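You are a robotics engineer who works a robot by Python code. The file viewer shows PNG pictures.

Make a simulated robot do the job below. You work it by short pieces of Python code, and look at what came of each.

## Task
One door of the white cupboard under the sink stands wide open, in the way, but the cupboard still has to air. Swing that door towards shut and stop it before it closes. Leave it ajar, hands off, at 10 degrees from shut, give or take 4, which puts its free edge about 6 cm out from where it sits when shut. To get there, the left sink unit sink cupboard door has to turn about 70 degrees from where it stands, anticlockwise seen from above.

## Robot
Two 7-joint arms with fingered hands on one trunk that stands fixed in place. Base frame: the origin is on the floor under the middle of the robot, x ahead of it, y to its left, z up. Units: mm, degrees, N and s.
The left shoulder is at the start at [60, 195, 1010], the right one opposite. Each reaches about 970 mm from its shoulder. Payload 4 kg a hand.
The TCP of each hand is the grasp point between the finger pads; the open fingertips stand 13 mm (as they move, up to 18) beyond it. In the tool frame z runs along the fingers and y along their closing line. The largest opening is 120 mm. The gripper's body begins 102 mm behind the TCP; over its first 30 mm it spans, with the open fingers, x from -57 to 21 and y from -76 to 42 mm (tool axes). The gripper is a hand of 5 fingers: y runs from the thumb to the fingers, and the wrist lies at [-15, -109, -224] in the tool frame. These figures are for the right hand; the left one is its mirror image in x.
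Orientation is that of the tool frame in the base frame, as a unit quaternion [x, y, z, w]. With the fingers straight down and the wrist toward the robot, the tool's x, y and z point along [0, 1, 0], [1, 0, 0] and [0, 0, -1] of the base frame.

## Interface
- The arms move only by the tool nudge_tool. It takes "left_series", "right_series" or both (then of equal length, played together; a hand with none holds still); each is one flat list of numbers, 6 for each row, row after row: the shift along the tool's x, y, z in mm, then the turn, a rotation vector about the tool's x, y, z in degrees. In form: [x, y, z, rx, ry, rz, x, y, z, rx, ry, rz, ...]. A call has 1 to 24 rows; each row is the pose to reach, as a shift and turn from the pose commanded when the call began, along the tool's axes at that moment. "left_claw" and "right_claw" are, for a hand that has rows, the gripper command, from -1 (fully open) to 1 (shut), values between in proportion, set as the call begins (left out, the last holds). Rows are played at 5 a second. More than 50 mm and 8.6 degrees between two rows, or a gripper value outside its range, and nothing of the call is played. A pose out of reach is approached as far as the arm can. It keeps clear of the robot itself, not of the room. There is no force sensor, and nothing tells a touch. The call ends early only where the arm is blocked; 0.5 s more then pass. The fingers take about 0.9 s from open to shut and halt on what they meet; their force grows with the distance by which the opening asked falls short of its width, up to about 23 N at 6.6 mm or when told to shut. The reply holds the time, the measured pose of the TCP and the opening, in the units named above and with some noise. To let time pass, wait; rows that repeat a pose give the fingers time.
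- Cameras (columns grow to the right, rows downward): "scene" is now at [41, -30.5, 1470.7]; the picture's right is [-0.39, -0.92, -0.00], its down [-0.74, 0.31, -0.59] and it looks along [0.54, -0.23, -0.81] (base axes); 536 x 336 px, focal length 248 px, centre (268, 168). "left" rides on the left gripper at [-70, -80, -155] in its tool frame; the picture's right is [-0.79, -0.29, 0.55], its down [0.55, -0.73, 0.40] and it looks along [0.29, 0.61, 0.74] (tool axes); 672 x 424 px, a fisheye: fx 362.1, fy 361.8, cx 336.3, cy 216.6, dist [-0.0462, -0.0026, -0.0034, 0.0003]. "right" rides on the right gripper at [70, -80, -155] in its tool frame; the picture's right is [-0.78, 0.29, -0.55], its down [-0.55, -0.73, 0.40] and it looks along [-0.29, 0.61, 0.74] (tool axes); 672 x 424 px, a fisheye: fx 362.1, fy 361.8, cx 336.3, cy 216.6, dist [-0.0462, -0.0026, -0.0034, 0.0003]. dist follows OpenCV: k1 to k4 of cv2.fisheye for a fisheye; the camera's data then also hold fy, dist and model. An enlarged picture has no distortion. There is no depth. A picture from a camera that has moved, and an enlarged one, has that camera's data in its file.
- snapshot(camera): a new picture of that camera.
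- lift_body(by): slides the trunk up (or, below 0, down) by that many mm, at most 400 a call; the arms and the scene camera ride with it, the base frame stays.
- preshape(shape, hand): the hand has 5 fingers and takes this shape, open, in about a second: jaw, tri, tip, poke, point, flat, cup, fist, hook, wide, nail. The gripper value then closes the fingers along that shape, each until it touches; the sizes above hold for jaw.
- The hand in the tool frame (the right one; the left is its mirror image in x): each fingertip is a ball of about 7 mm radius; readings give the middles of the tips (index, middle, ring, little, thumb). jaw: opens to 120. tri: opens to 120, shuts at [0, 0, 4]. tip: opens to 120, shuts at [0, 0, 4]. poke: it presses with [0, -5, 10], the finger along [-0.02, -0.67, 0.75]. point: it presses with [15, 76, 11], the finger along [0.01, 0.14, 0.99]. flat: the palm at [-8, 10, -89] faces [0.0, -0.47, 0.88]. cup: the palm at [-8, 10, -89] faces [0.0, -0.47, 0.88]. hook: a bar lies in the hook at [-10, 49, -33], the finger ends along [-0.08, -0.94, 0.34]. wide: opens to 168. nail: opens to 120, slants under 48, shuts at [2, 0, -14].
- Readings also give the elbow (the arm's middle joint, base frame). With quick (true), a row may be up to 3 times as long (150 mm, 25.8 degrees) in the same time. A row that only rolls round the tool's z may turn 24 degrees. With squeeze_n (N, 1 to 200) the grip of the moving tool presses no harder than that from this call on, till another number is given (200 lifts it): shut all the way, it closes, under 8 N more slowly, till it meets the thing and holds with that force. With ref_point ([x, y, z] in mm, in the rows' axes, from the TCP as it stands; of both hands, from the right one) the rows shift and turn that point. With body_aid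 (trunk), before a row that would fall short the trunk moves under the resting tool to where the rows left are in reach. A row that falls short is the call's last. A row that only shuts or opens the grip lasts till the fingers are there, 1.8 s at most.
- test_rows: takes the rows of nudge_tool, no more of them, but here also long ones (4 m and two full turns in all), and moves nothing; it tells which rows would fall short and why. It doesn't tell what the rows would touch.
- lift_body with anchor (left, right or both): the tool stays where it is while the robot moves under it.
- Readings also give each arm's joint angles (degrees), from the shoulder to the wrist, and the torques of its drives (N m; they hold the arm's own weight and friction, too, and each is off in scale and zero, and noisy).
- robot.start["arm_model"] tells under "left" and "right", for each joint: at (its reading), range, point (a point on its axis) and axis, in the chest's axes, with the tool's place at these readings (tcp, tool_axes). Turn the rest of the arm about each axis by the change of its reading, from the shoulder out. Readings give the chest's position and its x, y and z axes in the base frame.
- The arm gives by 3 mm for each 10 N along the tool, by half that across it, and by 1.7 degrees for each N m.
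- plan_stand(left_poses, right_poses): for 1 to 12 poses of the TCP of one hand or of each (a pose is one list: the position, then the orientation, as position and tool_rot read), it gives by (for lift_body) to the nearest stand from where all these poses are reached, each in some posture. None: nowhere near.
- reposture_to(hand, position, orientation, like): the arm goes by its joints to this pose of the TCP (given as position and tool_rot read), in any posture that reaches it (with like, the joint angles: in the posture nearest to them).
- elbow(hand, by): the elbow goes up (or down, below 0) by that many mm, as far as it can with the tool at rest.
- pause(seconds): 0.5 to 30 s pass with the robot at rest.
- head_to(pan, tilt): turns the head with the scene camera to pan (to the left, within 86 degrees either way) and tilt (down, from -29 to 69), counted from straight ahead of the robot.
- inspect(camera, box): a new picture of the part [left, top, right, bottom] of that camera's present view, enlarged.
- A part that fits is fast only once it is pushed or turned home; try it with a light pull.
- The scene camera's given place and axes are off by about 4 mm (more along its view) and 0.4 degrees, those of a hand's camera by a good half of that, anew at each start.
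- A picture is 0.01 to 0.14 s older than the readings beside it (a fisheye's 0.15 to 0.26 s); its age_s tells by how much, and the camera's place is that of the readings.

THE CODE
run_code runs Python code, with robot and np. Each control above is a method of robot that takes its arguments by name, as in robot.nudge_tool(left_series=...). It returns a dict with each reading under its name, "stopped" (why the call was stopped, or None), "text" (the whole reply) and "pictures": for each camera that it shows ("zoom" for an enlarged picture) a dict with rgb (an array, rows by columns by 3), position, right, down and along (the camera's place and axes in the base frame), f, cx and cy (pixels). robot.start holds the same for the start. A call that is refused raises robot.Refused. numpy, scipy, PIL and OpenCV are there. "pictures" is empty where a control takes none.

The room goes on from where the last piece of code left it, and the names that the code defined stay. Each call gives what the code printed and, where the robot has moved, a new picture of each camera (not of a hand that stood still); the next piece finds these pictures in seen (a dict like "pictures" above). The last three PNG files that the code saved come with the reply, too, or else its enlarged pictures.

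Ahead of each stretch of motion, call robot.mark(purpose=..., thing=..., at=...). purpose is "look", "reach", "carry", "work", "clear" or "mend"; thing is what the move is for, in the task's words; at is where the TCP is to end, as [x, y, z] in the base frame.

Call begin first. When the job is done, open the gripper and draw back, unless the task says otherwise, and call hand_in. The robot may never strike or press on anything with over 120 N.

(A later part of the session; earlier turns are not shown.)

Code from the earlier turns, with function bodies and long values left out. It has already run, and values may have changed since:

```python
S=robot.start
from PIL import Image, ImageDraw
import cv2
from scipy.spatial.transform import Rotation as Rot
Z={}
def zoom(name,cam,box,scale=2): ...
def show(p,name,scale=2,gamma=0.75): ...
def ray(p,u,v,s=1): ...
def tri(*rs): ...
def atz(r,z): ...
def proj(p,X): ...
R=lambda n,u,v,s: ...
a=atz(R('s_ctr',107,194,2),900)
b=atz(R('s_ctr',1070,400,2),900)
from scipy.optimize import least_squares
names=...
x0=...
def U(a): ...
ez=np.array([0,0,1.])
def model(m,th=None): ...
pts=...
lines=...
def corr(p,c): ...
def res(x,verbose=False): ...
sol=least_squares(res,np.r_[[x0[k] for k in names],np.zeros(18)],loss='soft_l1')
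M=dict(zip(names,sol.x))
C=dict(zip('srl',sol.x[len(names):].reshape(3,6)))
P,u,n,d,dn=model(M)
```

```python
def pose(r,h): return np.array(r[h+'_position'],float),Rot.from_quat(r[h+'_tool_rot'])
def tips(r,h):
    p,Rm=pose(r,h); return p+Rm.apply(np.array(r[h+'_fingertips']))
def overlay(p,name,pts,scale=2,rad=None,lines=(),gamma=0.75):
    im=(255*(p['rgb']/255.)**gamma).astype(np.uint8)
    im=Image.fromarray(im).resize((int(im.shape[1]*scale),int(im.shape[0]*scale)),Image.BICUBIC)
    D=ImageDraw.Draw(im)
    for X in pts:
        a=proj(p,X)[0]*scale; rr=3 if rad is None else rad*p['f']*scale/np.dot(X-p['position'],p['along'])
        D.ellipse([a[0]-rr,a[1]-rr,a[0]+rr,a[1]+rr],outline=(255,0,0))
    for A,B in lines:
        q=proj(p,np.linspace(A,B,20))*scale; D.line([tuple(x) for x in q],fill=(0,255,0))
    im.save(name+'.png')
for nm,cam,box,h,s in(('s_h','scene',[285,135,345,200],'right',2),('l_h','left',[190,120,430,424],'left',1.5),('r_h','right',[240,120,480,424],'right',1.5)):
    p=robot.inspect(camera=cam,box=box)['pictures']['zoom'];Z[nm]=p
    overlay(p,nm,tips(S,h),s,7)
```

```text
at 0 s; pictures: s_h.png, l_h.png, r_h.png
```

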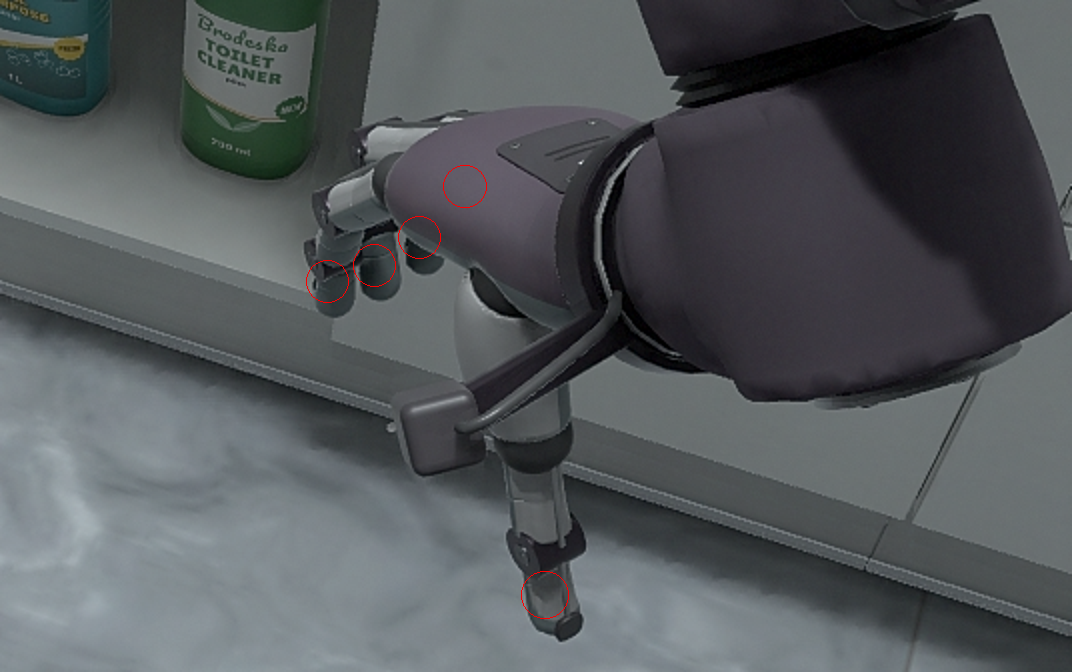

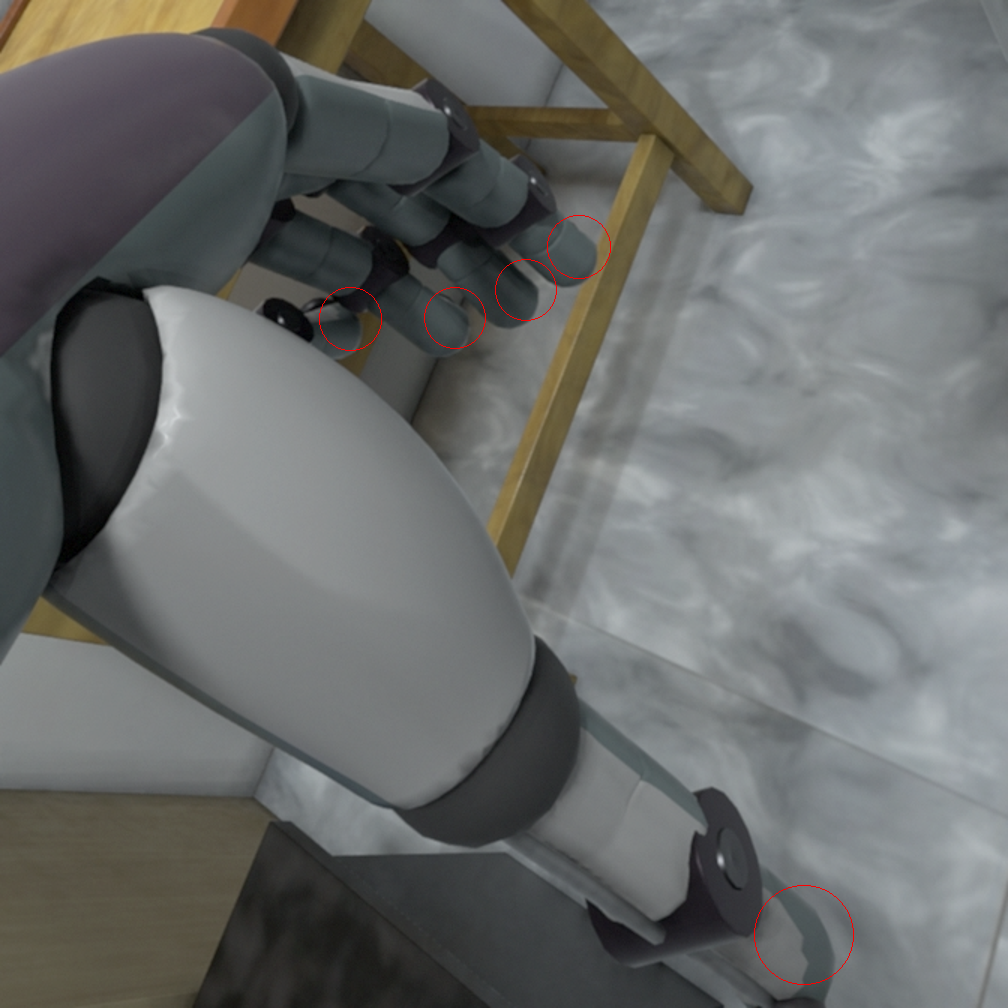

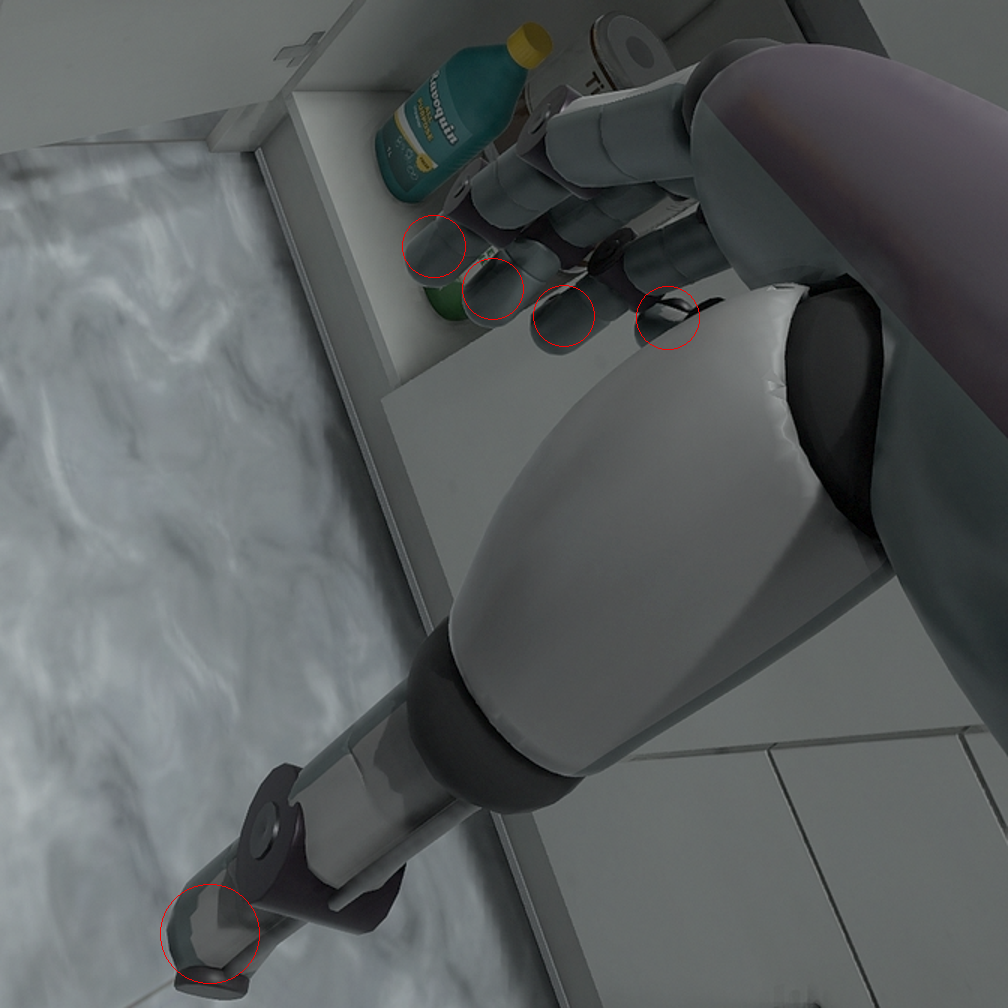

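```python
TR=tips(S,'right');TL=tips(S,'left')
fobs=[(TR[0],'s_h',333,296,2),(TR[1],'s_h',378,279,2),(TR[2],'s_h',425,254,2),(TR[4],'s_h',552,610,2),
(TL[0],'l_h',566,254,1.5),(TL[1],'l_h',507,296,1.5),(TL[2],'l_h',440,325,1.5),(TL[4],'l_h',787,945,1.5),
(TR[0],'r_h',434,255,1.5),(TR[1],'r_h',495,296,1.5),(TR[2],'r_h',563,323,1.5),(TR[4],'r_h',214,940,1.5)]
def res2(x,verbose=False):
    r=res(x,verbose); nprior=20
    data=r[:-nprior]; data=np.sign(data)*np.sqrt(2*(np.sqrt(1+data**2)-1))
    C=dict(zip('srl',x[len(names):].reshape(3,6)));e=[]
    for X,im,a,b,s in fobs:
        o,dd=ray(corr(Z[im],C[im[0]]),a,b,s);v=np.cross(X-o,dd);e+=list(v/2.0)
        if verbose:print(im,v)
    return np.r_[data,r[-nprior:],e]
sol2=least_squares(res2,sol.x)
M=dict(zip(names,sol2.x));C=dict(zip('srl',sol2.x[len(names):].reshape(3,6)))
cov=np.linalg.inv(sol2.jac.T@sol2.jac);sd=np.sqrt(np.diag(cov))
print({k:(round(float(v),1),round(float(s),1)) for (k,v),s in zip(M.items(),sd)});print(C);res2(sol2.x,True)
P,u,n,d,dn=model(M);print(P)
```

```text
{'ox': (1140.4, 2.7), 'oy': (-314.3, 1.4), 'phi': (-135.0, 0.1), 'ztop': (725.0, 1.2), 'zbot': (136.1, 2.6), 'W': (372.0, 1.4), 'T': (17.7, 0.2), 'th': (79.9, 0.2), 'du': (-0.1, 0.8), 'dn': (-0.4, 0.9), 'hr': (328.0, 3.4), 'hn': (39.0, 1.2), 'hz1': (690.5, 2.6), 'hz0': (519.9, 4.4), 'zs': (137.3, 3.0), 'su': (10.6, 1.8), 'sn': (-30.6, 2.9), 'pn': (-48.5, 2.2), 'cu': (-22.8, 1.7), 'cn': (39.7, 1.8), 'cz': (905.0, 1.1), 'fu': (4.9, 2.0), 'fn': (11.4, 2.3)}
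{'s': array([ 2.87,  1.13,  4.55,  0.08, -0.03, -0.19]), 'r': array([-0.38,  1.42,  2.89,  0.05,  0.04, -0.03]), 'l': array([ 2.66, -1.4 , -5.37, -0.09, -0.24,  0.31])}
tfo s_top [-0.06 -0.51]
tfo l_top [0.19 0.39]
tfi s_top [0.15 0.14]
tfi l_top [-1.38 -0.23]
ht s_top [-0.58 -0.07]
ht l_top [-0.49  0.23]
hb s_bot [0.2  0.14]
hb l_top [ 1.47 -0.41]
bfi s_bot [0.8  0.11]
bfi r_bot [-1.39  1.35]
bfi l_bot [ 1.83 -0.12]
bfo s_bot [0.06 0.29]
bfo r_bot [-0.54 -0.2 ]
bfo l_bot [-0.79 -0.73]
ff s_top [-0.02 -0.02]
ff r_top [-0.81  0.34]
shelf s_bot [-0.77 -0.93]
shelf r_bot [1.03 0.91]
shelf l_bot [-3.43  0.85]
pl s_bot [3.24 0.81]
pl r_bot [0.35 1.01]
foot s_bot [0.49 0.59]
foot r_bot [ 0.11 -0.5 ]
rt s_r [ 1.19 -0.3 ]
rb s_base [-0.08  0.22]
rb l_bot [-0.2  -0.03]
rb r_rd [ 0.18 -1.11]
ctr s_ctr [-0.14 -0.25]
ctr r_ctr [0.12 0.04]
ff u s_r -0.32
ff u r_top -1.17
shelf u l_bot 0.6
shelf u r_bot -0.31
shelf u r_rd 0.11
ctr u s_ctr -0.49
pl u s_base -0.37
rb u s_base 0.18
rb u r_rd 0.19
rb z r_rd -0.76
tfo d s_top -0.1
tfi d s_top -0.24
tfo d l_top 1.82
tfi d l_top 0.56
tfi d r_top -0.79
tfi d r_top -1.34
tfo d r_top -0.05
tfo d r_top -2.69
bfi d r_bot -0.28
bfi d l_bot 1.03
bfi d s_bot -1.47
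bfi z r_bot -0.87
bfo z r_bot -0.11
s_h [-0.08  0.88 -0.42]
s_h [ 0.21  0.36 -0.02]
s_h [ 0.18  1.69 -0.69]
s_h [-0.06  1.06 -0.49]
l_h [0.47 0.69 0.73]
l_h [ 1.17 -0.21  0.97]
l_h [0.22 0.69 0.67]
l_h [-0.93 -2.03 -0.99]
r_h [-0.24  0.09 -0.25]
r_h [-0.59 -0.36 -0.36]
r_h [-0.3  -0.03 -0.26]
r_h [-0.53  0.74 -0.36]
{'tfo': array([ 835.9 , -101.3 ,  725.03]), 'tfi': array([ 825.77, -115.78,  725.03]), 'bfo': array([ 835.9 , -101.3 ,  136.05]), 'bfi': array([ 825.77, -115.78,  136.05]), 'tho': array([1140.77, -314.52,  725.03]), 'thi': array([1130.65, -329.  ,  725.03]), 'ht': array([894.28, -94.59, 690.47]), 'hb': array([894.28, -94.59, 519.89]), 'ff': array([1140.37, -314.3 ,  728.03]), 'rt': array([ 875.  , -579.31,  725.03]), 'rb': array([ 875.  , -579.31,  136.05]), 'shelf': array([1154.48, -343.49,  137.26]), 'pl': array([1167.09, -356.12,    0.  ]), 'foot': array([1128.87, -309.68,    0.  ]), 'ctr': array([1128.44, -270.07,  904.95])}
at 0 s; pictures: none, as the robot has not moved
```

```python
R0=Rot.from_matrix(np.array([[0,1,0],[1,0,0],[0,0,-1.]]).T)
def ori(y,p,r): return Rot.from_euler('z',y,degrees=True)*Rot.from_euler('y',-p,degrees=True)*Rot.from_euler('x',r,degrees=True)*R0
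FT=np.array([[6,67,5],[-11,67,5],[-27.5,68,0],[-43,69,-18],[0,-67,1.]])
H=np.array([1140.8,-314.5,0]);ZT=724.
def dframe(th): return U(-135-th),U(-225-th)
def handpose(th,gap=0,dz=0,r0=343):
    s=np.clip((80-th)/60,0,1); s=s*s*(3-2*s)*0.5+s*0.5
    Rm=ori(-35*s,4+18*s,20*(1-s))
    d,dn=dframe(th);F=Rm.apply(FT[:4])
    p=H+d*(r0-F[2]@d)+dn*(7.5+gap-(F@dn).min())+ez*(ZT-21+dz-F[:,2].min())
    return p,Rm
def rows(cur,poses):
    p0,Ra=cur;out=[]
    for p,Rm in poses: out+=list(Ra.inv().apply(p-p0))+list(np.degrees((Ra.inv()*Rm).as_rotvec()))
    return [float(round(x,2)) for x in out]
for th in (80,70,55,40,25,10):
    p,Rm=handpose(th);d,dn=dframe(th);F=p+Rm.apply(FT)-H
    w=p+Rm.apply([-15,-109,-224])
    print(th,p,'wrist',w,round(np.linalg.norm(w-[60,-195,1010])),'cam',p+Rm.apply([70,-80,-155]))
    print('   r',F@d,'n',F@dn,'z',F[:,2])
from scipy.spatial.transform import Slerp
def bez(Ps,t):
    Ps=[np.array(x,float) for x in Ps]
    while len(Ps)>1: Ps=[a*(1-t)+b*t for a,b in zip(Ps,Ps[1:])]
    return Ps[0]
def ease(t): return t*t*(3-2*t)
cur=pose(S,'right')
ph,Rh=handpose(80,gap=14,dz=45)
sl=Slerp([0,1],Rot.concatenate([cur[1],Rh]))
N=16
reach=[(bez([cur[0],[600,-290,803],ph+[-20,-95,45],ph],ease(i/N)),sl(min(1,ease(i/N)*1.2))) for i in range(1,N+1)]
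pl,Rl=pose(S,'left');lc=pl+Rl.apply([-70,-80,-160]);lax=[pl+Rl.apply(v) for v in np.linspace([15,-109,-224],[15,20,-70],10)]
prev=cur[0]
for p,Rm in reach+[handpose(80,gap=14)]:
    c=p+Rm.apply([70,-80,-160]);ax=[p+Rm.apply(v) for v in np.linspace([-15,-109,-224],[-15,20,-70],10)]
    print(p,round(np.linalg.norm(p-prev)),'cam-cam',round(np.linalg.norm(c-lc)),'cam-Lhand',round(min(np.linalg.norm(c-a) for a in lax)),'Rhand-Lcam',round(min(np.linalg.norm(lc-a) for a in ax)),'lowest',round((p+Rm.apply(FT))[:,2].min()));prev=p
full=reach[1::2]+[handpose(80,gap=14)]+[handpose(t) for t in np.linspace(80,10,11)]
print(robot.test_rows(right_series=rows(cur,full))['text'])
```

```text
80 [805.32 -71.96 707.64] wrist [ 682.26 -162.67  904.9 ] 632 cam [713.68 -59.2  871.24]
   r [363.24 353.75 343.   330.96 468.82] n [ 50.71  37.86  24.37   7.5  -31.77] z [709.67 703.87 703.   714.65 702.03]
70 [ 774.76 -114.33  703.96] wrist [ 638.27 -186.5   900.03] 589 cam [678.8  -87.33 863.3 ]
   r [356.34 350.07 343.   336.15 478.63] n [57.23 42.28 26.52  7.5   3.4 ] z [708.22 703.11 703.   715.51 695.81]
55 [ 748.17 -186.71  697.11] wrist [ 589.11 -210.78  887.91] 543 cam [ 649.44 -125.2   844.75]
   r [342.1  342.54 343.   346.07 474.24] n [60.08 43.45 26.26  7.5  62.31] z [706.49 703.   704.6  718.89 683.22]
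40 [ 748.75 -271.44  689.64] wrist [ 580.29 -236.06  870.33] 540 cam [ 659.35 -171.47  821.31]
   r [326.73 334.65 343.   354.77 442.3 ] n [ 50.35  35.4   20.68   7.5  108.75] z [704.68 703.   706.42 722.32 669.47]
25 [ 775.98 -362.1   683.76] wrist [ 613.15 -278.3   853.3 ] 581 cam [ 703.3  -234.24  800.78]
   r [315.72 329.26 343.   358.93 396.33] n [ 32.22  21.95  12.62   7.5  129.83] z [703.29 703.   707.75 724.64 658.74]
10 [ 819.66 -446.4   682.54] wrist [ 659.53 -352.59  849.39] 640 cam [ 751.48 -313.21  796.28]
   r [311.2  327.17 343.   359.55 359.84] n [ 18.07  12.25   7.5    7.66 134.17] z [703.   703.   708.01 725.07 656.51]
[ 420.17 -320.79  803.19] 6 cam-cam 365 cam-Lhand 398 Rhand-Lcam 358 lowest 798
[ 437.92 -317.23  803.14] 18 cam-cam 352 cam-Lhand 386 Rhand-Lcam 347 lowest 798
[ 465.47 -310.56  802.99] 28 cam-cam 331 cam-Lhand 368 Rhand-Lcam 331 lowest 798
[ 500.98 -299.97  802.6 ] 37 cam-cam 303 cam-Lhand 345 Rhand-Lcam 311 lowest 798
[ 542.3  -284.92  801.8 ] 44 cam-cam 271 cam-Lhand 319 Rhand-Lcam 288 lowest 797
[ 587.01 -265.3   800.37] 49 cam-cam 238 cam-Lhand 291 Rhand-Lcam 266 lowest 796
[ 632.43 -241.61  798.07] 51 cam-cam 204 cam-Lhand 264 Rhand-Lcam 247 lowest 793
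[ 675.91 -214.86  794.72] 51 cam-cam 175 cam-Lhand 241 Rhand-Lcam 232 lowest 790
[ 715.06 -186.46  790.2 ] 49 cam-cam 152 cam-Lhand 221 Rhand-Lcam 219 lowest 786
[ 748.02 -158.03  784.54] 44 cam-cam 137 cam-Lhand 204 Rhand-Lcam 208 lowest 780
[ 773.71 -131.2   777.98] 38 cam-cam 128 cam-Lhand 189 Rhand-Lcam 198 lowest 773
[ 791.96 -107.38  770.96] 31 cam-cam 122 cam-Lhand 176 Rhand-Lcam 188 lowest 765
[803.52 -87.69 764.11] 24 cam-cam 118 cam-Lhand 161 Rhand-Lcam 177 lowest 759
[809.82 -72.95 758.22] 17 cam-cam 115 cam-Lhand 149 Rhand-Lcam 167 lowest 753
[812.61 -63.71 754.14] 10 cam-cam 114 cam-Lhand 141 Rhand-Lcam 160 lowest 749
[813.35 -60.49 752.64] 4 cam-cam 113 cam-Lhand 138 Rhand-Lcam 158 lowest 747
[813.35 -60.49 707.64] 45 cam-cam 109 cam-Lhand 123 Rhand-Lcam 148 lowest 702
every row is in reach
right fingertips at the last pose, as now bent (base frame): [[874.0, -478.0, 706.0], [865.0, -492.0, 706.0], [854.0, -505.0, 711.0], [841.0, -514.0, 728.0], [768.0, -411.0, 658.0]]
at 0 s; pictures: scene
```

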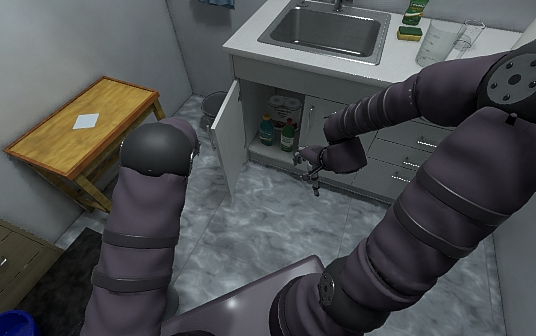

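```python
def handpose(th,gap=0,dz=0,r0=343):
    s=np.clip((80-th)/70,0,1); s=s*s*(3-2*s)*0.5+s*0.5
    Rm=ori(-32*s,4+18*s,20)
    d,dn=dframe(th);F=Rm.apply(FT[:4])
    p=H+d*(r0-F[2]@d)+dn*(7.5+gap-(F@dn).min())+ez*(ZT-22+dz-F[:,2].min())
    return p,Rm
for th in (80,70,55,40,25,10):
    p,Rm=handpose(th);d,dn=dframe(th);F=p+Rm.apply(FT)-H
    print(th,p,'r',F@d,'n',F@dn,'z',F[:,2])
ph,Rh=handpose(80,gap=14,dz=45)
N=17
reach=[(bez([cur[0],[600,-290,803],ph+[-20,-95,45],ph],ease(i/N)),sl(min(1,ease(i/N)*1.2))) for i in range(1,N+1)]
full=reach[1::2]+[handpose(80,gap=14)]+[handpose(t) for t in np.linspace(80,10,11)]
t=robot.test_rows(right_series=rows(cur,full))['text'];print(t)
if 'every row is in reach' in t:
    robot.mark(purpose='reach',thing='left sink cupboard door',at=[float(round(x,1)) for x in ph])
    r=robot.nudge_tool(right_series=rows(cur,reach));print(r['text'])
```

```text
80 [805.32 -71.96 706.64] r [363.24 353.75 343.   330.96 468.82] n [ 50.71  37.86  24.37   7.5  -31.77] z [708.67 702.87 702.   713.65 701.03]
70 [ 774.2  -115.65  704.5 ] r [356.9  350.41 343.   335.46 478.21] n [56.99 42.38 26.8   7.5   0.85] z [708.62 702.84 702.   713.65 696.82]
55 [ 745.08 -189.37  699.65] r [344.92 344.03 343.   344.14 477.29] n [61.42 45.44 28.21  7.5  55.29] z [708.49 702.76 702.   713.61 687.27]
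40 [ 740.7  -272.35  693.96] r [332.03 337.14 343.   353.17 453.86] n [ 57.1   41.89  25.66   7.5  103.29] z [708.29 702.66 702.   713.49 676.16]
25 [ 763.19 -360.01  688.74] r [321.01 331.33 343.   360.02 413.41] n [ 44.71  32.37  19.65   7.5  132.49] z [708.06 702.57 702.   713.31 666.03]
10 [ 809.93 -443.85  685.25] r [313.8  327.65 343.   363.41 369.04] n [ 28.6   20.35  12.45   7.5  140.81] z [707.89 702.5  702.   713.14 659.28]
every row is in reach
right fingertips at the last pose, as now bent (base frame): [[866.0, -471.0, 711.0], [859.0, -486.0, 705.0], [851.0, -501.0, 705.0], [837.0, -517.0, 716.0], [757.0, -411.0, 661.0]]
clock: 4.7
left_position: [696.1, 46.1, 726.8]
left_tool_rot: [0.707, 0.707, 0.001, -0.001]
left_gripper_width: 119.7
left_shape: jaw
left_fingertips: [[-5.7, 67.3, 4.0], [11.1, 67.5, 5.6], [27.7, 67.9, -0.5], [42.9, 69.5, -18.4], [-0.2, -67.8, 1.7]]
left_joint angles: [-44.9, 66.8, -38.7, 92.0, 4.5, 2.7, 23.8]
left_joint torques: [-7.69, -22.72, -3.29, -6.14, -0.55, -1.12, 0.26]
left_elbow: [313.2, 27.4, 1189.6]
right_position: [811.7, -60.7, 754.0]
right_tool_rot: [0.691, 0.701, 0.149, -0.098]
right_gripper_width: 119.8
right_shape: jaw
right_fingertips: [[5.8, 67.2, 5.2], [-11.1, 66.3, 4.1], [-28.3, 68.3, -0.4], [-43.4, 69.5, -18.3], [0.4, -67.8, 2.0]]
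right_joint angles: [-23.2, 69.8, -34.8, 58.1, 57.6, 22.7, -27.6]
right_joint torques: [-7.86, -25.65, -2.15, -10.33, -0.18, -0.57, -0.24]
right_elbow: [380.0, -116.9, 1134.2]
right joints allow a turn about the tool's z of: [0.0, -60.0]
trunk travel left (down, up): [-432.0, 158.0]
chest position: [3.4, 0.6, 1007.8]
chest axes: [[1.0, 0.0, -0.0029], [0.0, 1.0, 0.0003], [0.0029, -0.0003, 1.0]]
head pan, tilt: [-22.9, 53.7]
at 5 s; pictures: scene, right
```

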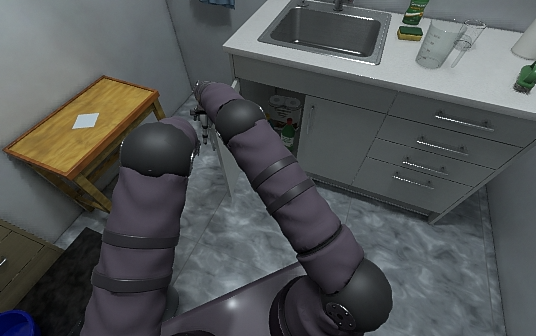

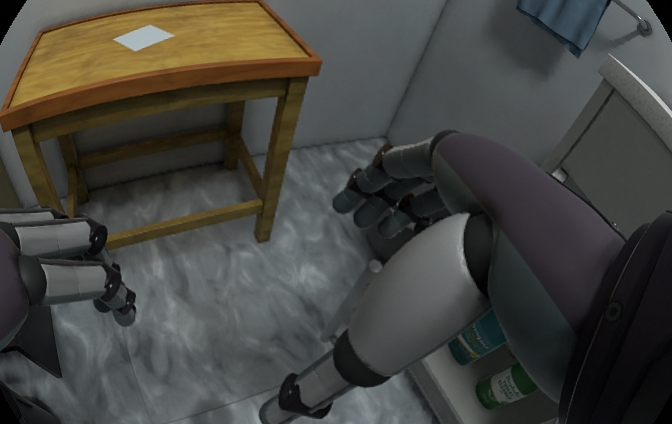

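```python
def doorlines(th):
    P,_,_,_,_=model(M,th)
    return [(P[a],P[b]) for a,b in(('tfo','tho'),('tfi','thi'),('tfo','tfi'),('tfo','bfo'),('tfi','bfi'),('ht','hb'))]
p=robot.snapshot(camera='left')['pictures']['left'];overlay(p,'l_now',tips(r,'right'),1.5,7,doorlines(79.9))
p=robot.inspect(camera='left',box=[380,0,560,150])['pictures']['zoom'];Z['l_top2']=p;overlay(p,'l_top2',tips(r,'right'),1.5,7,doorlines(79.9))
p=robot.inspect(camera='right',box=[290,170,470,350])['pictures']['zoom'];Z['r_2']=p;overlay(p,'r_2',tips(r,'right'),1.5,7,doorlines(79.9))
print(tips(r,'right'))
```

```text
[[ 878.92  -53.38  756.05]
 [ 878.4   -69.62  751.22]
 [ 880.54  -87.32  749.68]
 [ 880.91 -107.65  761.35]
 [ 744.21  -59.73  747.29]]
at 5 s; pictures: l_now.png, l_top2.png, r_2.png
```

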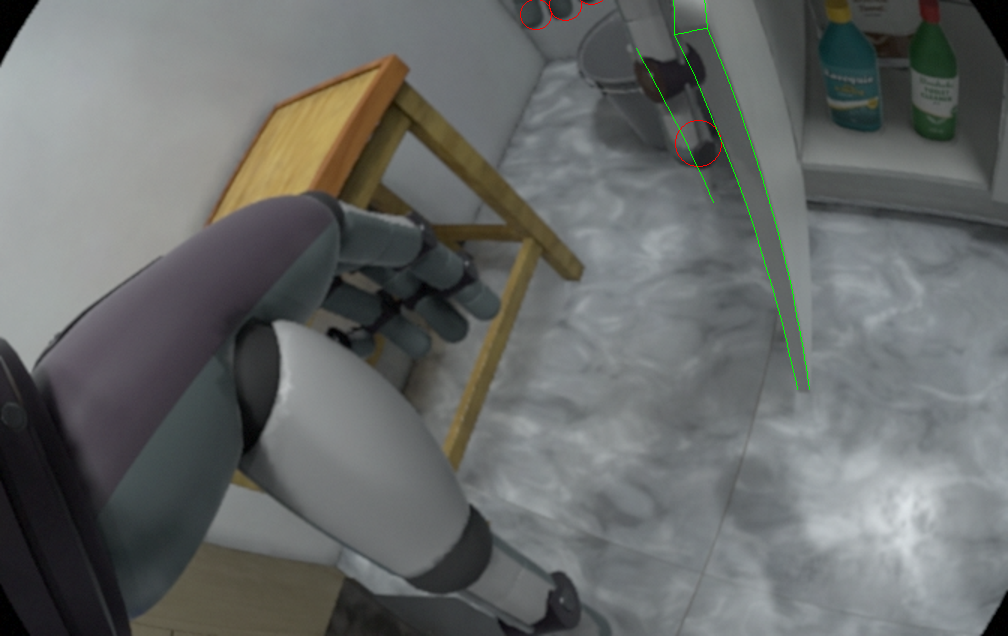

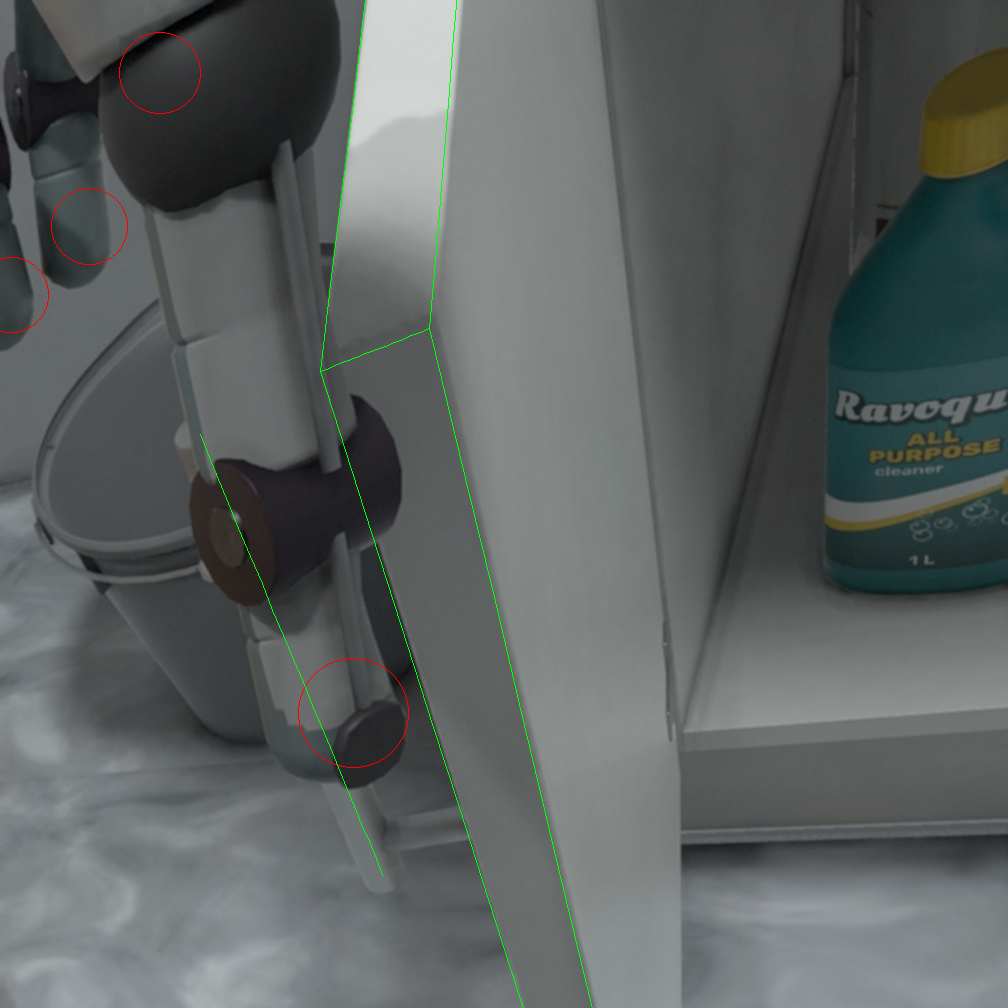

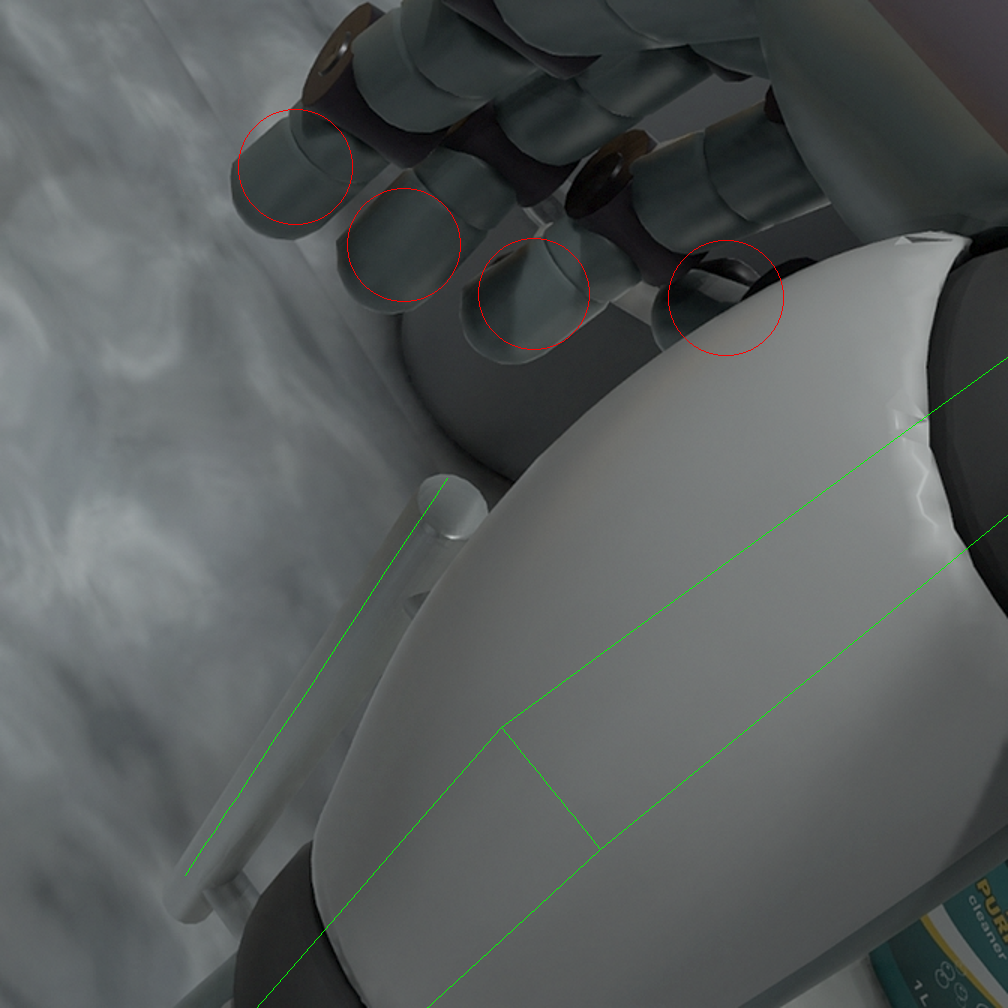

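```python
print('raw handle top',tri(R('r_2',453,507,1.5),R('l_top',268,571,2),R('s_top',334,546,2)))
print('raw r+l',tri(R('r_2',453,507,1.5),R('l_top',268,571,2)))
print('raw bot',tri(R('r_2',187,900,1.5),R('l_top',512,1172,2)))
print('ring r+l',tri(R('r_2',518,308,1.5),R('l_top2',75,251,1.5)),tips(r,'right')[2])
print('middle r+l',tri(R('r_2',393,257,1.5),R('l_top2',-2,313,1.5)),tips(r,'right')[1])
p=robot.inspect(camera='right',box=[500,110,620,230])['pictures']['zoom'];Z['r_3']=p;overlay(p,'r_3',[P['ff'],P['ctr']],1.5,None,doorlines(79.9))
p=robot.inspect(camera='scene',box=[180,70,250,150])['pictures']['zoom'];Z['s_3']=p;overlay(p,'s_3',tips(r,'right'),2,7,doorlines(79.9))
```

```text
raw handle top (array([882.25, -93.79, 697.8 ]), [1.7, 2.2, 3.3])
raw r+l (array([882.64, -93.59, 699.74]), [1.1, 1.1])
raw bot (array([885.26, -94.01, 529.77]), [1.6, 1.6])
ring r+l (array([877.91, -84.34, 749.32]), [1.5, 1.5]) [880.54 -87.32 749.68]
middle r+l (array([876.07, -67.29, 751.26]), [1.5, 1.5]) [878.4  -69.62 751.22]
at 5 s; pictures: r_3.png, s_3.png
```

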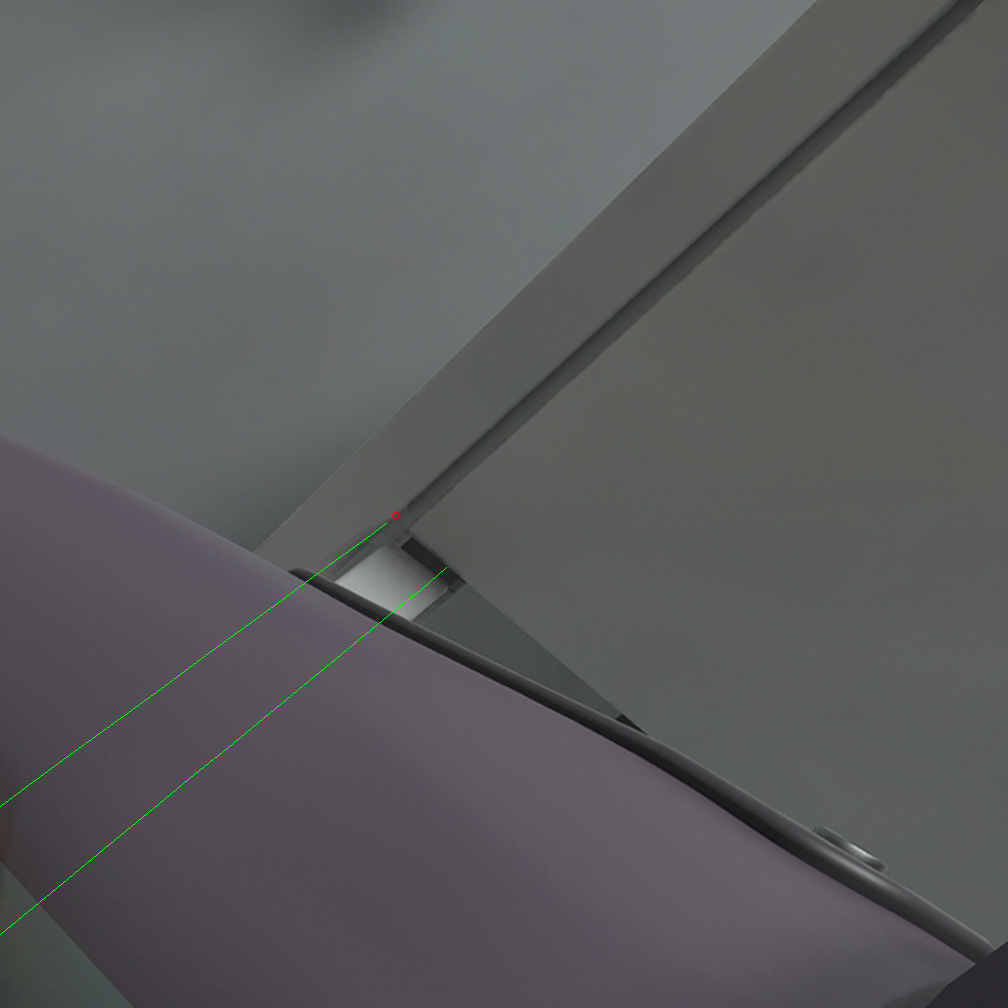

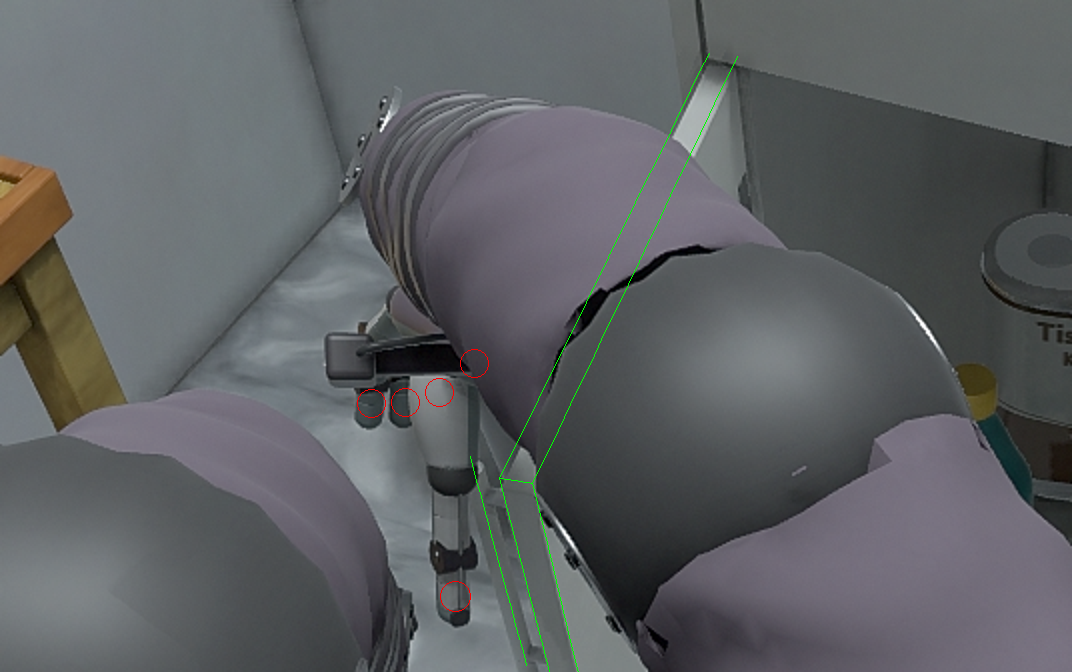

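```python
def corr(p,c):
    q=dict(p);B=np.array([p['right'],p['down'],p['along']]).T
    Rm=Rot.from_rotvec(np.radians(B@c[3:])).as_matrix()
    q['position']=np.array(p['position'])+B@c[:3]
    for k in('right','down','along'):q[k]=Rm@np.array(p[k])
    return q
pts+= [('ht','r_2',453,507,1.5),('hb','r_2',187,900,1.5),('ff','r_3',411,531,1.5)]
lines+=[('ff','u','r_3',649,734,1.5)]
T2=tips(r,'right')
fobs+=[(T2[2],'l_top2',75,248,1.5),(T2[4],'l_top2',328,728,1.5),(T2[0],'s_3',370,413,2),(T2[4],'s_3',455,607,2)]
x=sol2.x.copy();x[len(names):]=0
sol3=least_squares(res2,x)
M=dict(zip(names,sol3.x));C=dict(zip('srl',sol3.x[len(names):].reshape(3,6)))
cov=np.linalg.inv(sol3.jac.T@sol3.jac);sd=np.sqrt(np.diag(cov))
print({k:(round(float(v),1),round(float(s),1)) for (k,v),s in zip(M.items(),sd)});print(C);res2(sol3.x,True)
P,u,n,d,dn=model(M);print(P)
```

```text
{'ox': (1131.8, 1.6), 'oy': (-314.9, 1.0), 'phi': (-135.2, 0.1), 'ztop': (728.6, 1.1), 'zbot': (145.8, 2.1), 'W': (366.9, 0.8), 'T': (17.5, 0.2), 'th': (79.9, 0.1), 'du': (-1.1, 0.7), 'dn': (0.8, 0.8), 'hr': (326.7, 1.8), 'hn': (37.3, 0.6), 'hz1': (696.9, 1.3), 'hz0': (529.7, 2.0), 'zs': (137.3, 3.4), 'su': (3.1, 1.8), 'sn': (-38.1, 3.1), 'pn': (-55.6, 1.8), 'cu': (-24.8, 1.6), 'cn': (37.7, 1.7), 'cz': (906.2, 1.1), 'fu': (-2.7, 1.6), 'fn': (4.1, 1.8)}
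{'s': array([-1.56, -3.77,  1.73,  0.04,  0.04,  0.31]), 'r': array([ 0.24, -1.54, -2.28,  0.03, -0.01,  0.14]), 'l': array([ 4.02, -1.16,  2.08,  0.1 , -0.14, -0.27])}
tfo s_top [ 0.   -0.77]
tfo l_top [0.32 0.41]
tfi s_top [ 0.18 -0.14]
tfi l_top [-1.24 -0.22]
ht s_top [-0.9   0.41]
ht l_top [-0.66 -0.08]
hb s_bot [-0.13 -0.03]
hb l_top [1.75 0.18]
bfi s_bot [ 1.12 -0.2 ]
bfi r_bot [-1.64  1.32]
bfi l_bot [ 1.96 -0.34]
bfo s_bot [ 0.4  -0.02]
bfo r_bot [-0.79 -0.24]
bfo l_bot [-0.68 -0.94]
ff s_top [0.88 0.51]
ff r_top [0.13 0.86]
shelf s_bot [-1.38 -1.41]
shelf r_bot [1.28 1.29]
shelf l_bot [-9.6   1.22]
pl s_bot [2.68 0.65]
pl r_bot [0.34 1.52]
foot s_bot [-0.11  0.37]
foot r_bot [ 0.22 -0.08]
rt s_r [ 0.57 -0.25]
rb s_base [-0.05  0.18]
rb l_bot [-0.2  -0.02]
rb r_rd [ 0.19 -0.61]
ctr s_ctr [-0.21 -0.1 ]
ctr r_ctr [0.14 0.05]
ht r_2 [-0.16  0.32]
hb r_2 [ 0.68 -0.44]
ff r_3 [-1.37  0.02]
ff u s_r -0.41
ff u r_top -0.12
shelf u l_bot 0.54
shelf u r_bot -0.24
shelf u r_rd 0.16
ctr u s_ctr -0.32
pl u s_base -0.43
rb u s_base 0.22
rb u r_rd -0.02
rb z r_rd -0.73
tfo d s_top 0.04
tfi d s_top -0.12
tfo d l_top 1.86
tfi d l_top 0.61
tfi d r_top -2.19
tfi d r_top -1.95
tfo d r_top -0.61
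tfo d r_top -3.96
bfi d r_bot 0.02
bfi d l_bot 1.07
bfi d s_bot -1.18
bfi z r_bot -0.32
bfo z r_bot 0.39
ff u r_3 0.0
s_h [-0.07  1.09 -0.51]
s_h [ 0.29  0.6  -0.08]
s_h [ 0.34  1.96 -0.72]
s_h [ 0.2   0.8  -0.26]
l_h [-0.34  0.45 -0.13]
l_h [ 0.53 -0.48  0.24]
l_h [-0.21  0.37  0.04]
l_h [-1.68 -0.72 -0.45]
r_h [-0.24 -0.02 -0.21]
r_h [-0.56 -0.43 -0.29]
r_h [-0.25 -0.08 -0.19]
r_h [-0.33  0.42 -0.21]
l_top2 [1.21 2.09 1.47]
l_top2 [0.75 0.35 0.63]
s_3 [-0.38 -0.84 -0.41]
s_3 [-0.22 -0.81 -0.17]
{'tfo': array([ 831.8 , -102.72,  728.61]), 'tfi': array([ 821.75, -117.04,  728.61]), 'bfo': array([ 831.8 , -102.72,  145.79]), 'bfi': array([ 821.75, -117.04,  145.79]), 'tho': array([1132.05, -313.55,  728.61]), 'thi': array([1121.99, -327.87,  728.61]), 'ht': array([886.09, -95.24, 696.91]), 'hb': array([886.09, -95.24, 529.71]), 'ff': array([1131.8 , -314.93,  731.61]), 'rt': array([ 869.44, -575.64,  728.61]), 'rb': array([ 869.44, -575.64,  145.79]), 'shelf': array([1156.46, -344.2 ,  137.29]), 'pl': array([1168.76, -356.58,    0.  ]), 'foot': array([1130.78, -310.14,    0.  ]), 'ctr': array([1122.82, -270.71,  906.17])}
at 5 s; pictures: none, as the robot has not moved
```

```python
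H=np.array([1132.0,-313.8,0]);ZT=728.6
def dframe(th): return U(-135.15-th),U(-225.15-th)
def handpose(th,gap=0,dz=0,r0=292):
    s=np.clip((80-th)/70,0,1); s=s*s*(3-2*s)*0.5+s*0.5
    Rm=ori(-32*s,4+18*s,20)
    d,dn=dframe(th);F=Rm.apply(FT[:4])
    p=H+d*(r0-F[2]@d)+dn*(9+gap-(F@dn).min())+ez*(ZT-25+dz-F[:,2].min())
    return p,Rm
cur=pose(r,'right')
pe,Re=handpose(80,gap=7)
sl=Slerp([0,1],Rot.concatenate([cur[1],Re]))
d,dn=dframe(80)
N=6
down=[(bez([cur[0],pe+8*dn+35*ez+5*d,pe],ease(i/N)),sl(i/N)) for i in range(1,N+1)]
for p,Rm in down:
    F=p+Rm.apply(FT)-H;print(p,'r',F@d,'n',F@dn,'z',F[:,2])
t=robot.test_rows(right_series=rows(cur,down+[handpose(t) for t in np.linspace(80,8,13)]))['text'];print(t)
if 'every row is in reach' in t:
    robot.mark(purpose='reach',thing='left sink cupboard door',at=[float(round(x,1)) for x in pe])
    r=robot.nudge_tool(right_series=rows(cur,down));print(r['text'])
    p=robot.inspect(camera='left',box=[380,0,560,150])['pictures']['zoom'];Z['l_top3']=p;overlay(corr(p,C['l']),'l_top3',tips(r,'right'),1.5,7,doorlines(79.9))
```

```text
[816.33 -64.02 752.27] r [351.4  341.85 331.05 318.96 456.65] n [ 67.15  54.35  40.9   24.04 -15.71] z [754.52 748.7  747.8  759.42 746.46]
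[826.32 -71.66 746.79] r [338.82 329.27 318.48 306.39 444.09] n [ 66.64  53.84  40.38  23.53 -16.2 ] z [749.   743.18 742.28 753.91 741.02]
[835.93 -80.22 737.18] r [326.03 316.48 305.69 293.61 431.32] n [ 65.16  52.35  38.9   22.05 -17.66] z [739.34 733.53 732.64 744.27 731.45]
[841.71 -87.21 724.76] r [317.26 307.72 296.93 284.85 422.58] n [ 62.76  49.94  36.49  19.64 -20.04] z [726.88 721.07 720.18 731.82 719.07]
[843.56 -91.53 713.29] r [313.25 303.72 292.93 280.85 418.59] n [ 60.28  47.46  34.    17.16 -22.5 ] z [715.37 709.56 708.68 720.33 707.64]
[843.66 -93.   708.24] r [312.31 302.78 292.   279.92 417.67] n [ 59.13  46.3   32.84  16.   -23.63] z [710.27 704.47 703.6  715.25 702.63]
every row is in reach
right fingertips at the last pose, as now bent (base frame): [[905.0, -448.0, 711.0], [898.0, -463.0, 705.0], [890.0, -479.0, 705.0], [876.0, -494.0, 716.0], [796.0, -388.0, 661.0]]
clock: 6.5
left_position: [696.1, 46.1, 726.8]
left_tool_rot: [0.707, 0.707, 0.001, -0.001]
left_gripper_width: 119.7
left_shape: jaw
left_fingertips: [[-5.7, 67.3, 4.0], [11.1, 67.5, 5.6], [27.7, 67.9, -0.5], [42.9, 69.5, -18.4], [-0.2, -67.8, 1.7]]
left_joint angles: [-44.9, 66.8, -38.7, 92.0, 4.5, 2.7, 23.8]
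left_joint torques: [-7.65, -22.71, -3.6, -6.33, -0.47, -1.02, 0.22]
left_elbow: [313.2, 27.4, 1189.6]
right_position: [844.5, -91.9, 710.6]
right_tool_rot: [0.691, 0.701, 0.149, -0.098]
right_gripper_width: 119.8
right_shape: jaw
right_fingertips: [[5.8, 67.2, 5.2], [-11.1, 66.3, 4.1], [-28.3, 68.3, -0.4], [-43.4, 69.5, -18.3], [0.4, -67.8, 2.0]]
right_joint angles: [-15.3, 78.6, -34.3, 43.5, 54.7, 26.1, -24.5]
right_joint torques: [-7.45, -25.73, -1.64, -10.12, -0.24, -0.6, -0.21]
right_elbow: [404.6, -140.8, 1071.9]
right joints allow a turn about the tool's z of: [10.0, -40.0]
trunk travel left (down, up): [-432.0, 158.0]
chest position: [3.5, 0.5, 1007.8]
chest axes: [[1.0, 0.0, -0.003], [0.0, 1.0, 0.0004], [0.003, -0.0004, 1.0]]
head pan, tilt: [-22.9, 53.7]
at 7 s; pictures: scene, right, l_top3.png
```

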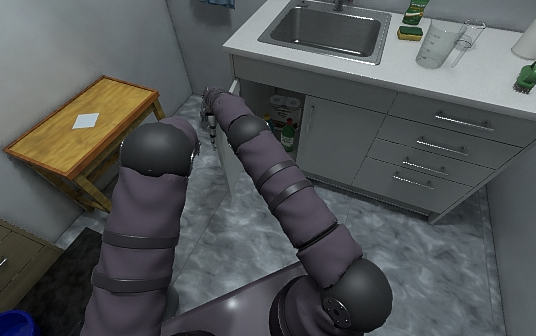

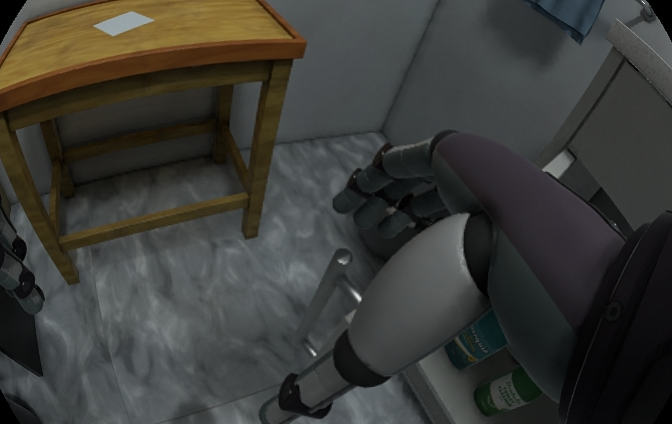

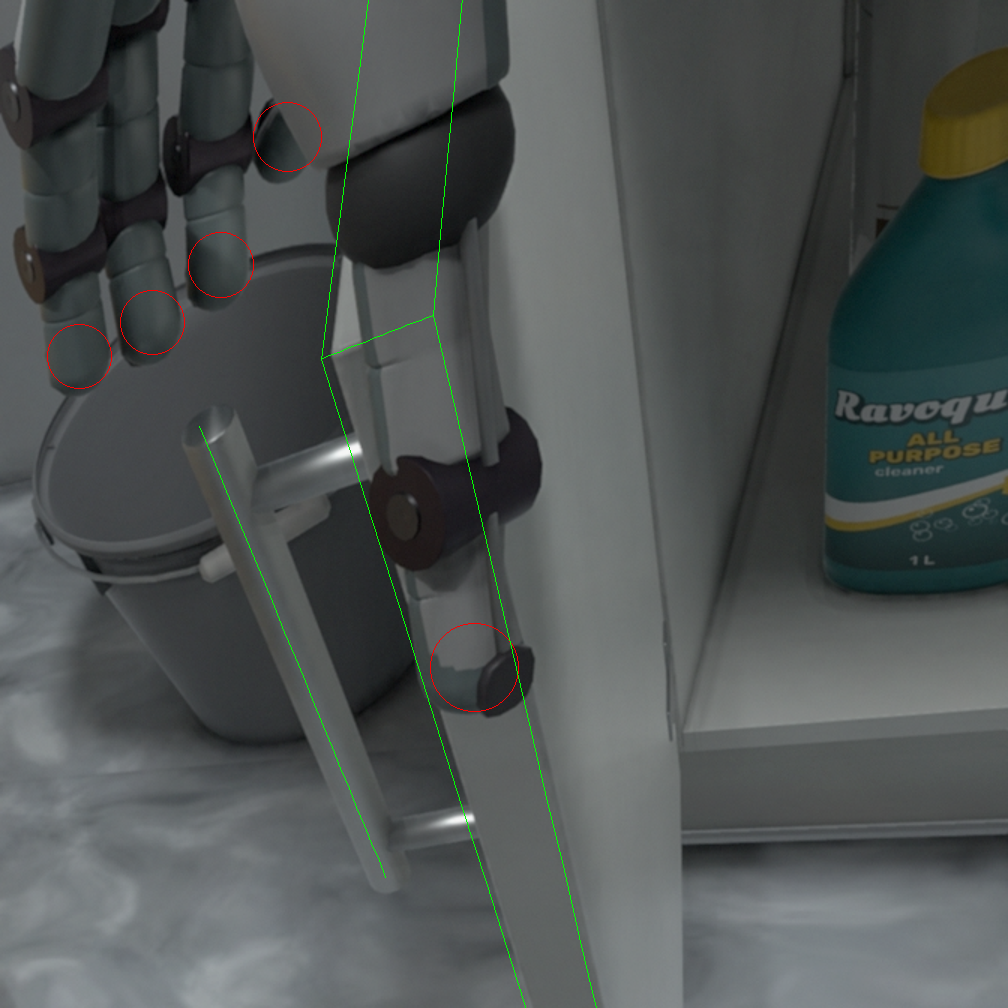

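```python
cur=pose(r,'right')
N=20
ths=[81.6+(27-81.6)*ease(i/N) for i in range(1,N+1)]
sweep=[handpose(t) for t in ths]
robot.mark(purpose='work',thing='left sink cupboard door',at=[float(round(x,1)) for x in sweep[-1][0]])
r=robot.nudge_tool(right_series=rows(cur,sweep));print(r['text']);print(sweep[-1][0])
p=robot.snapshot(camera='left')['pictures']['left'];overlay(corr(p,C['l']),'l_now',tips(r,'right'),1.5,7,doorlines(27))
p=robot.inspect(camera='scene',box=[215,65,335,205])['pictures']['zoom'];Z['s_4']=p;overlay(corr(p,C['s']),'s_4',tips(r,'right'),2,7,doorlines(27))
```

```text
clock: 11.1
left_position: [696.4, 46.0, 726.7]
left_tool_rot: [0.707, 0.707, 0.001, -0.001]
left_gripper_width: 119.7
left_shape: jaw
left_fingertips: [[-5.7, 67.3, 4.0], [11.1, 67.5, 5.6], [27.7, 67.9, -0.5], [42.9, 69.5, -18.4], [-0.2, -67.8, 1.7]]
left_joint angles: [-44.7, 66.9, -38.6, 91.9, 4.5, 2.6, 23.8]
left_joint torques: [-8.03, -22.93, -3.08, -6.58, -0.46, -1.14, 0.2]
left_elbow: [312.8, 28.1, 1186.5]
right_position: [796.3, -330.1, 688.5]
right_tool_rot: [0.809, 0.541, 0.227, 0.044]
right_gripper_width: 119.8
right_shape: jaw
right_fingertips: [[5.8, 67.2, 5.2], [-11.1, 66.3, 4.1], [-28.3, 68.3, -0.4], [-43.4, 69.5, -18.3], [0.4, -67.8, 2.0]]
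right_joint angles: [40.3, 64.3, 40.9, 75.5, 36.8, -24.6, -68.2]
right_joint torques: [-5.72, -23.75, 9.13, -6.07, -0.37, -0.02, -0.13]
right_elbow: [329.8, -421.2, 1059.2]
right joints allow a turn about the tool's z of: [110.0, -100.0]
trunk travel left (down, up): [-432.0, 158.0]
chest position: [3.6, -0.8, 1008.6]
chest axes: [[1.0, 0.0, -0.0027], [0.0, 1.0, 0.0013], [0.0027, -0.0013, 1.0]]
head pan, tilt: [-22.9, 53.7]
[ 797.72 -329.66  690.97]
at 11 s; pictures: scene, right, l_now.png, s_4.png
```

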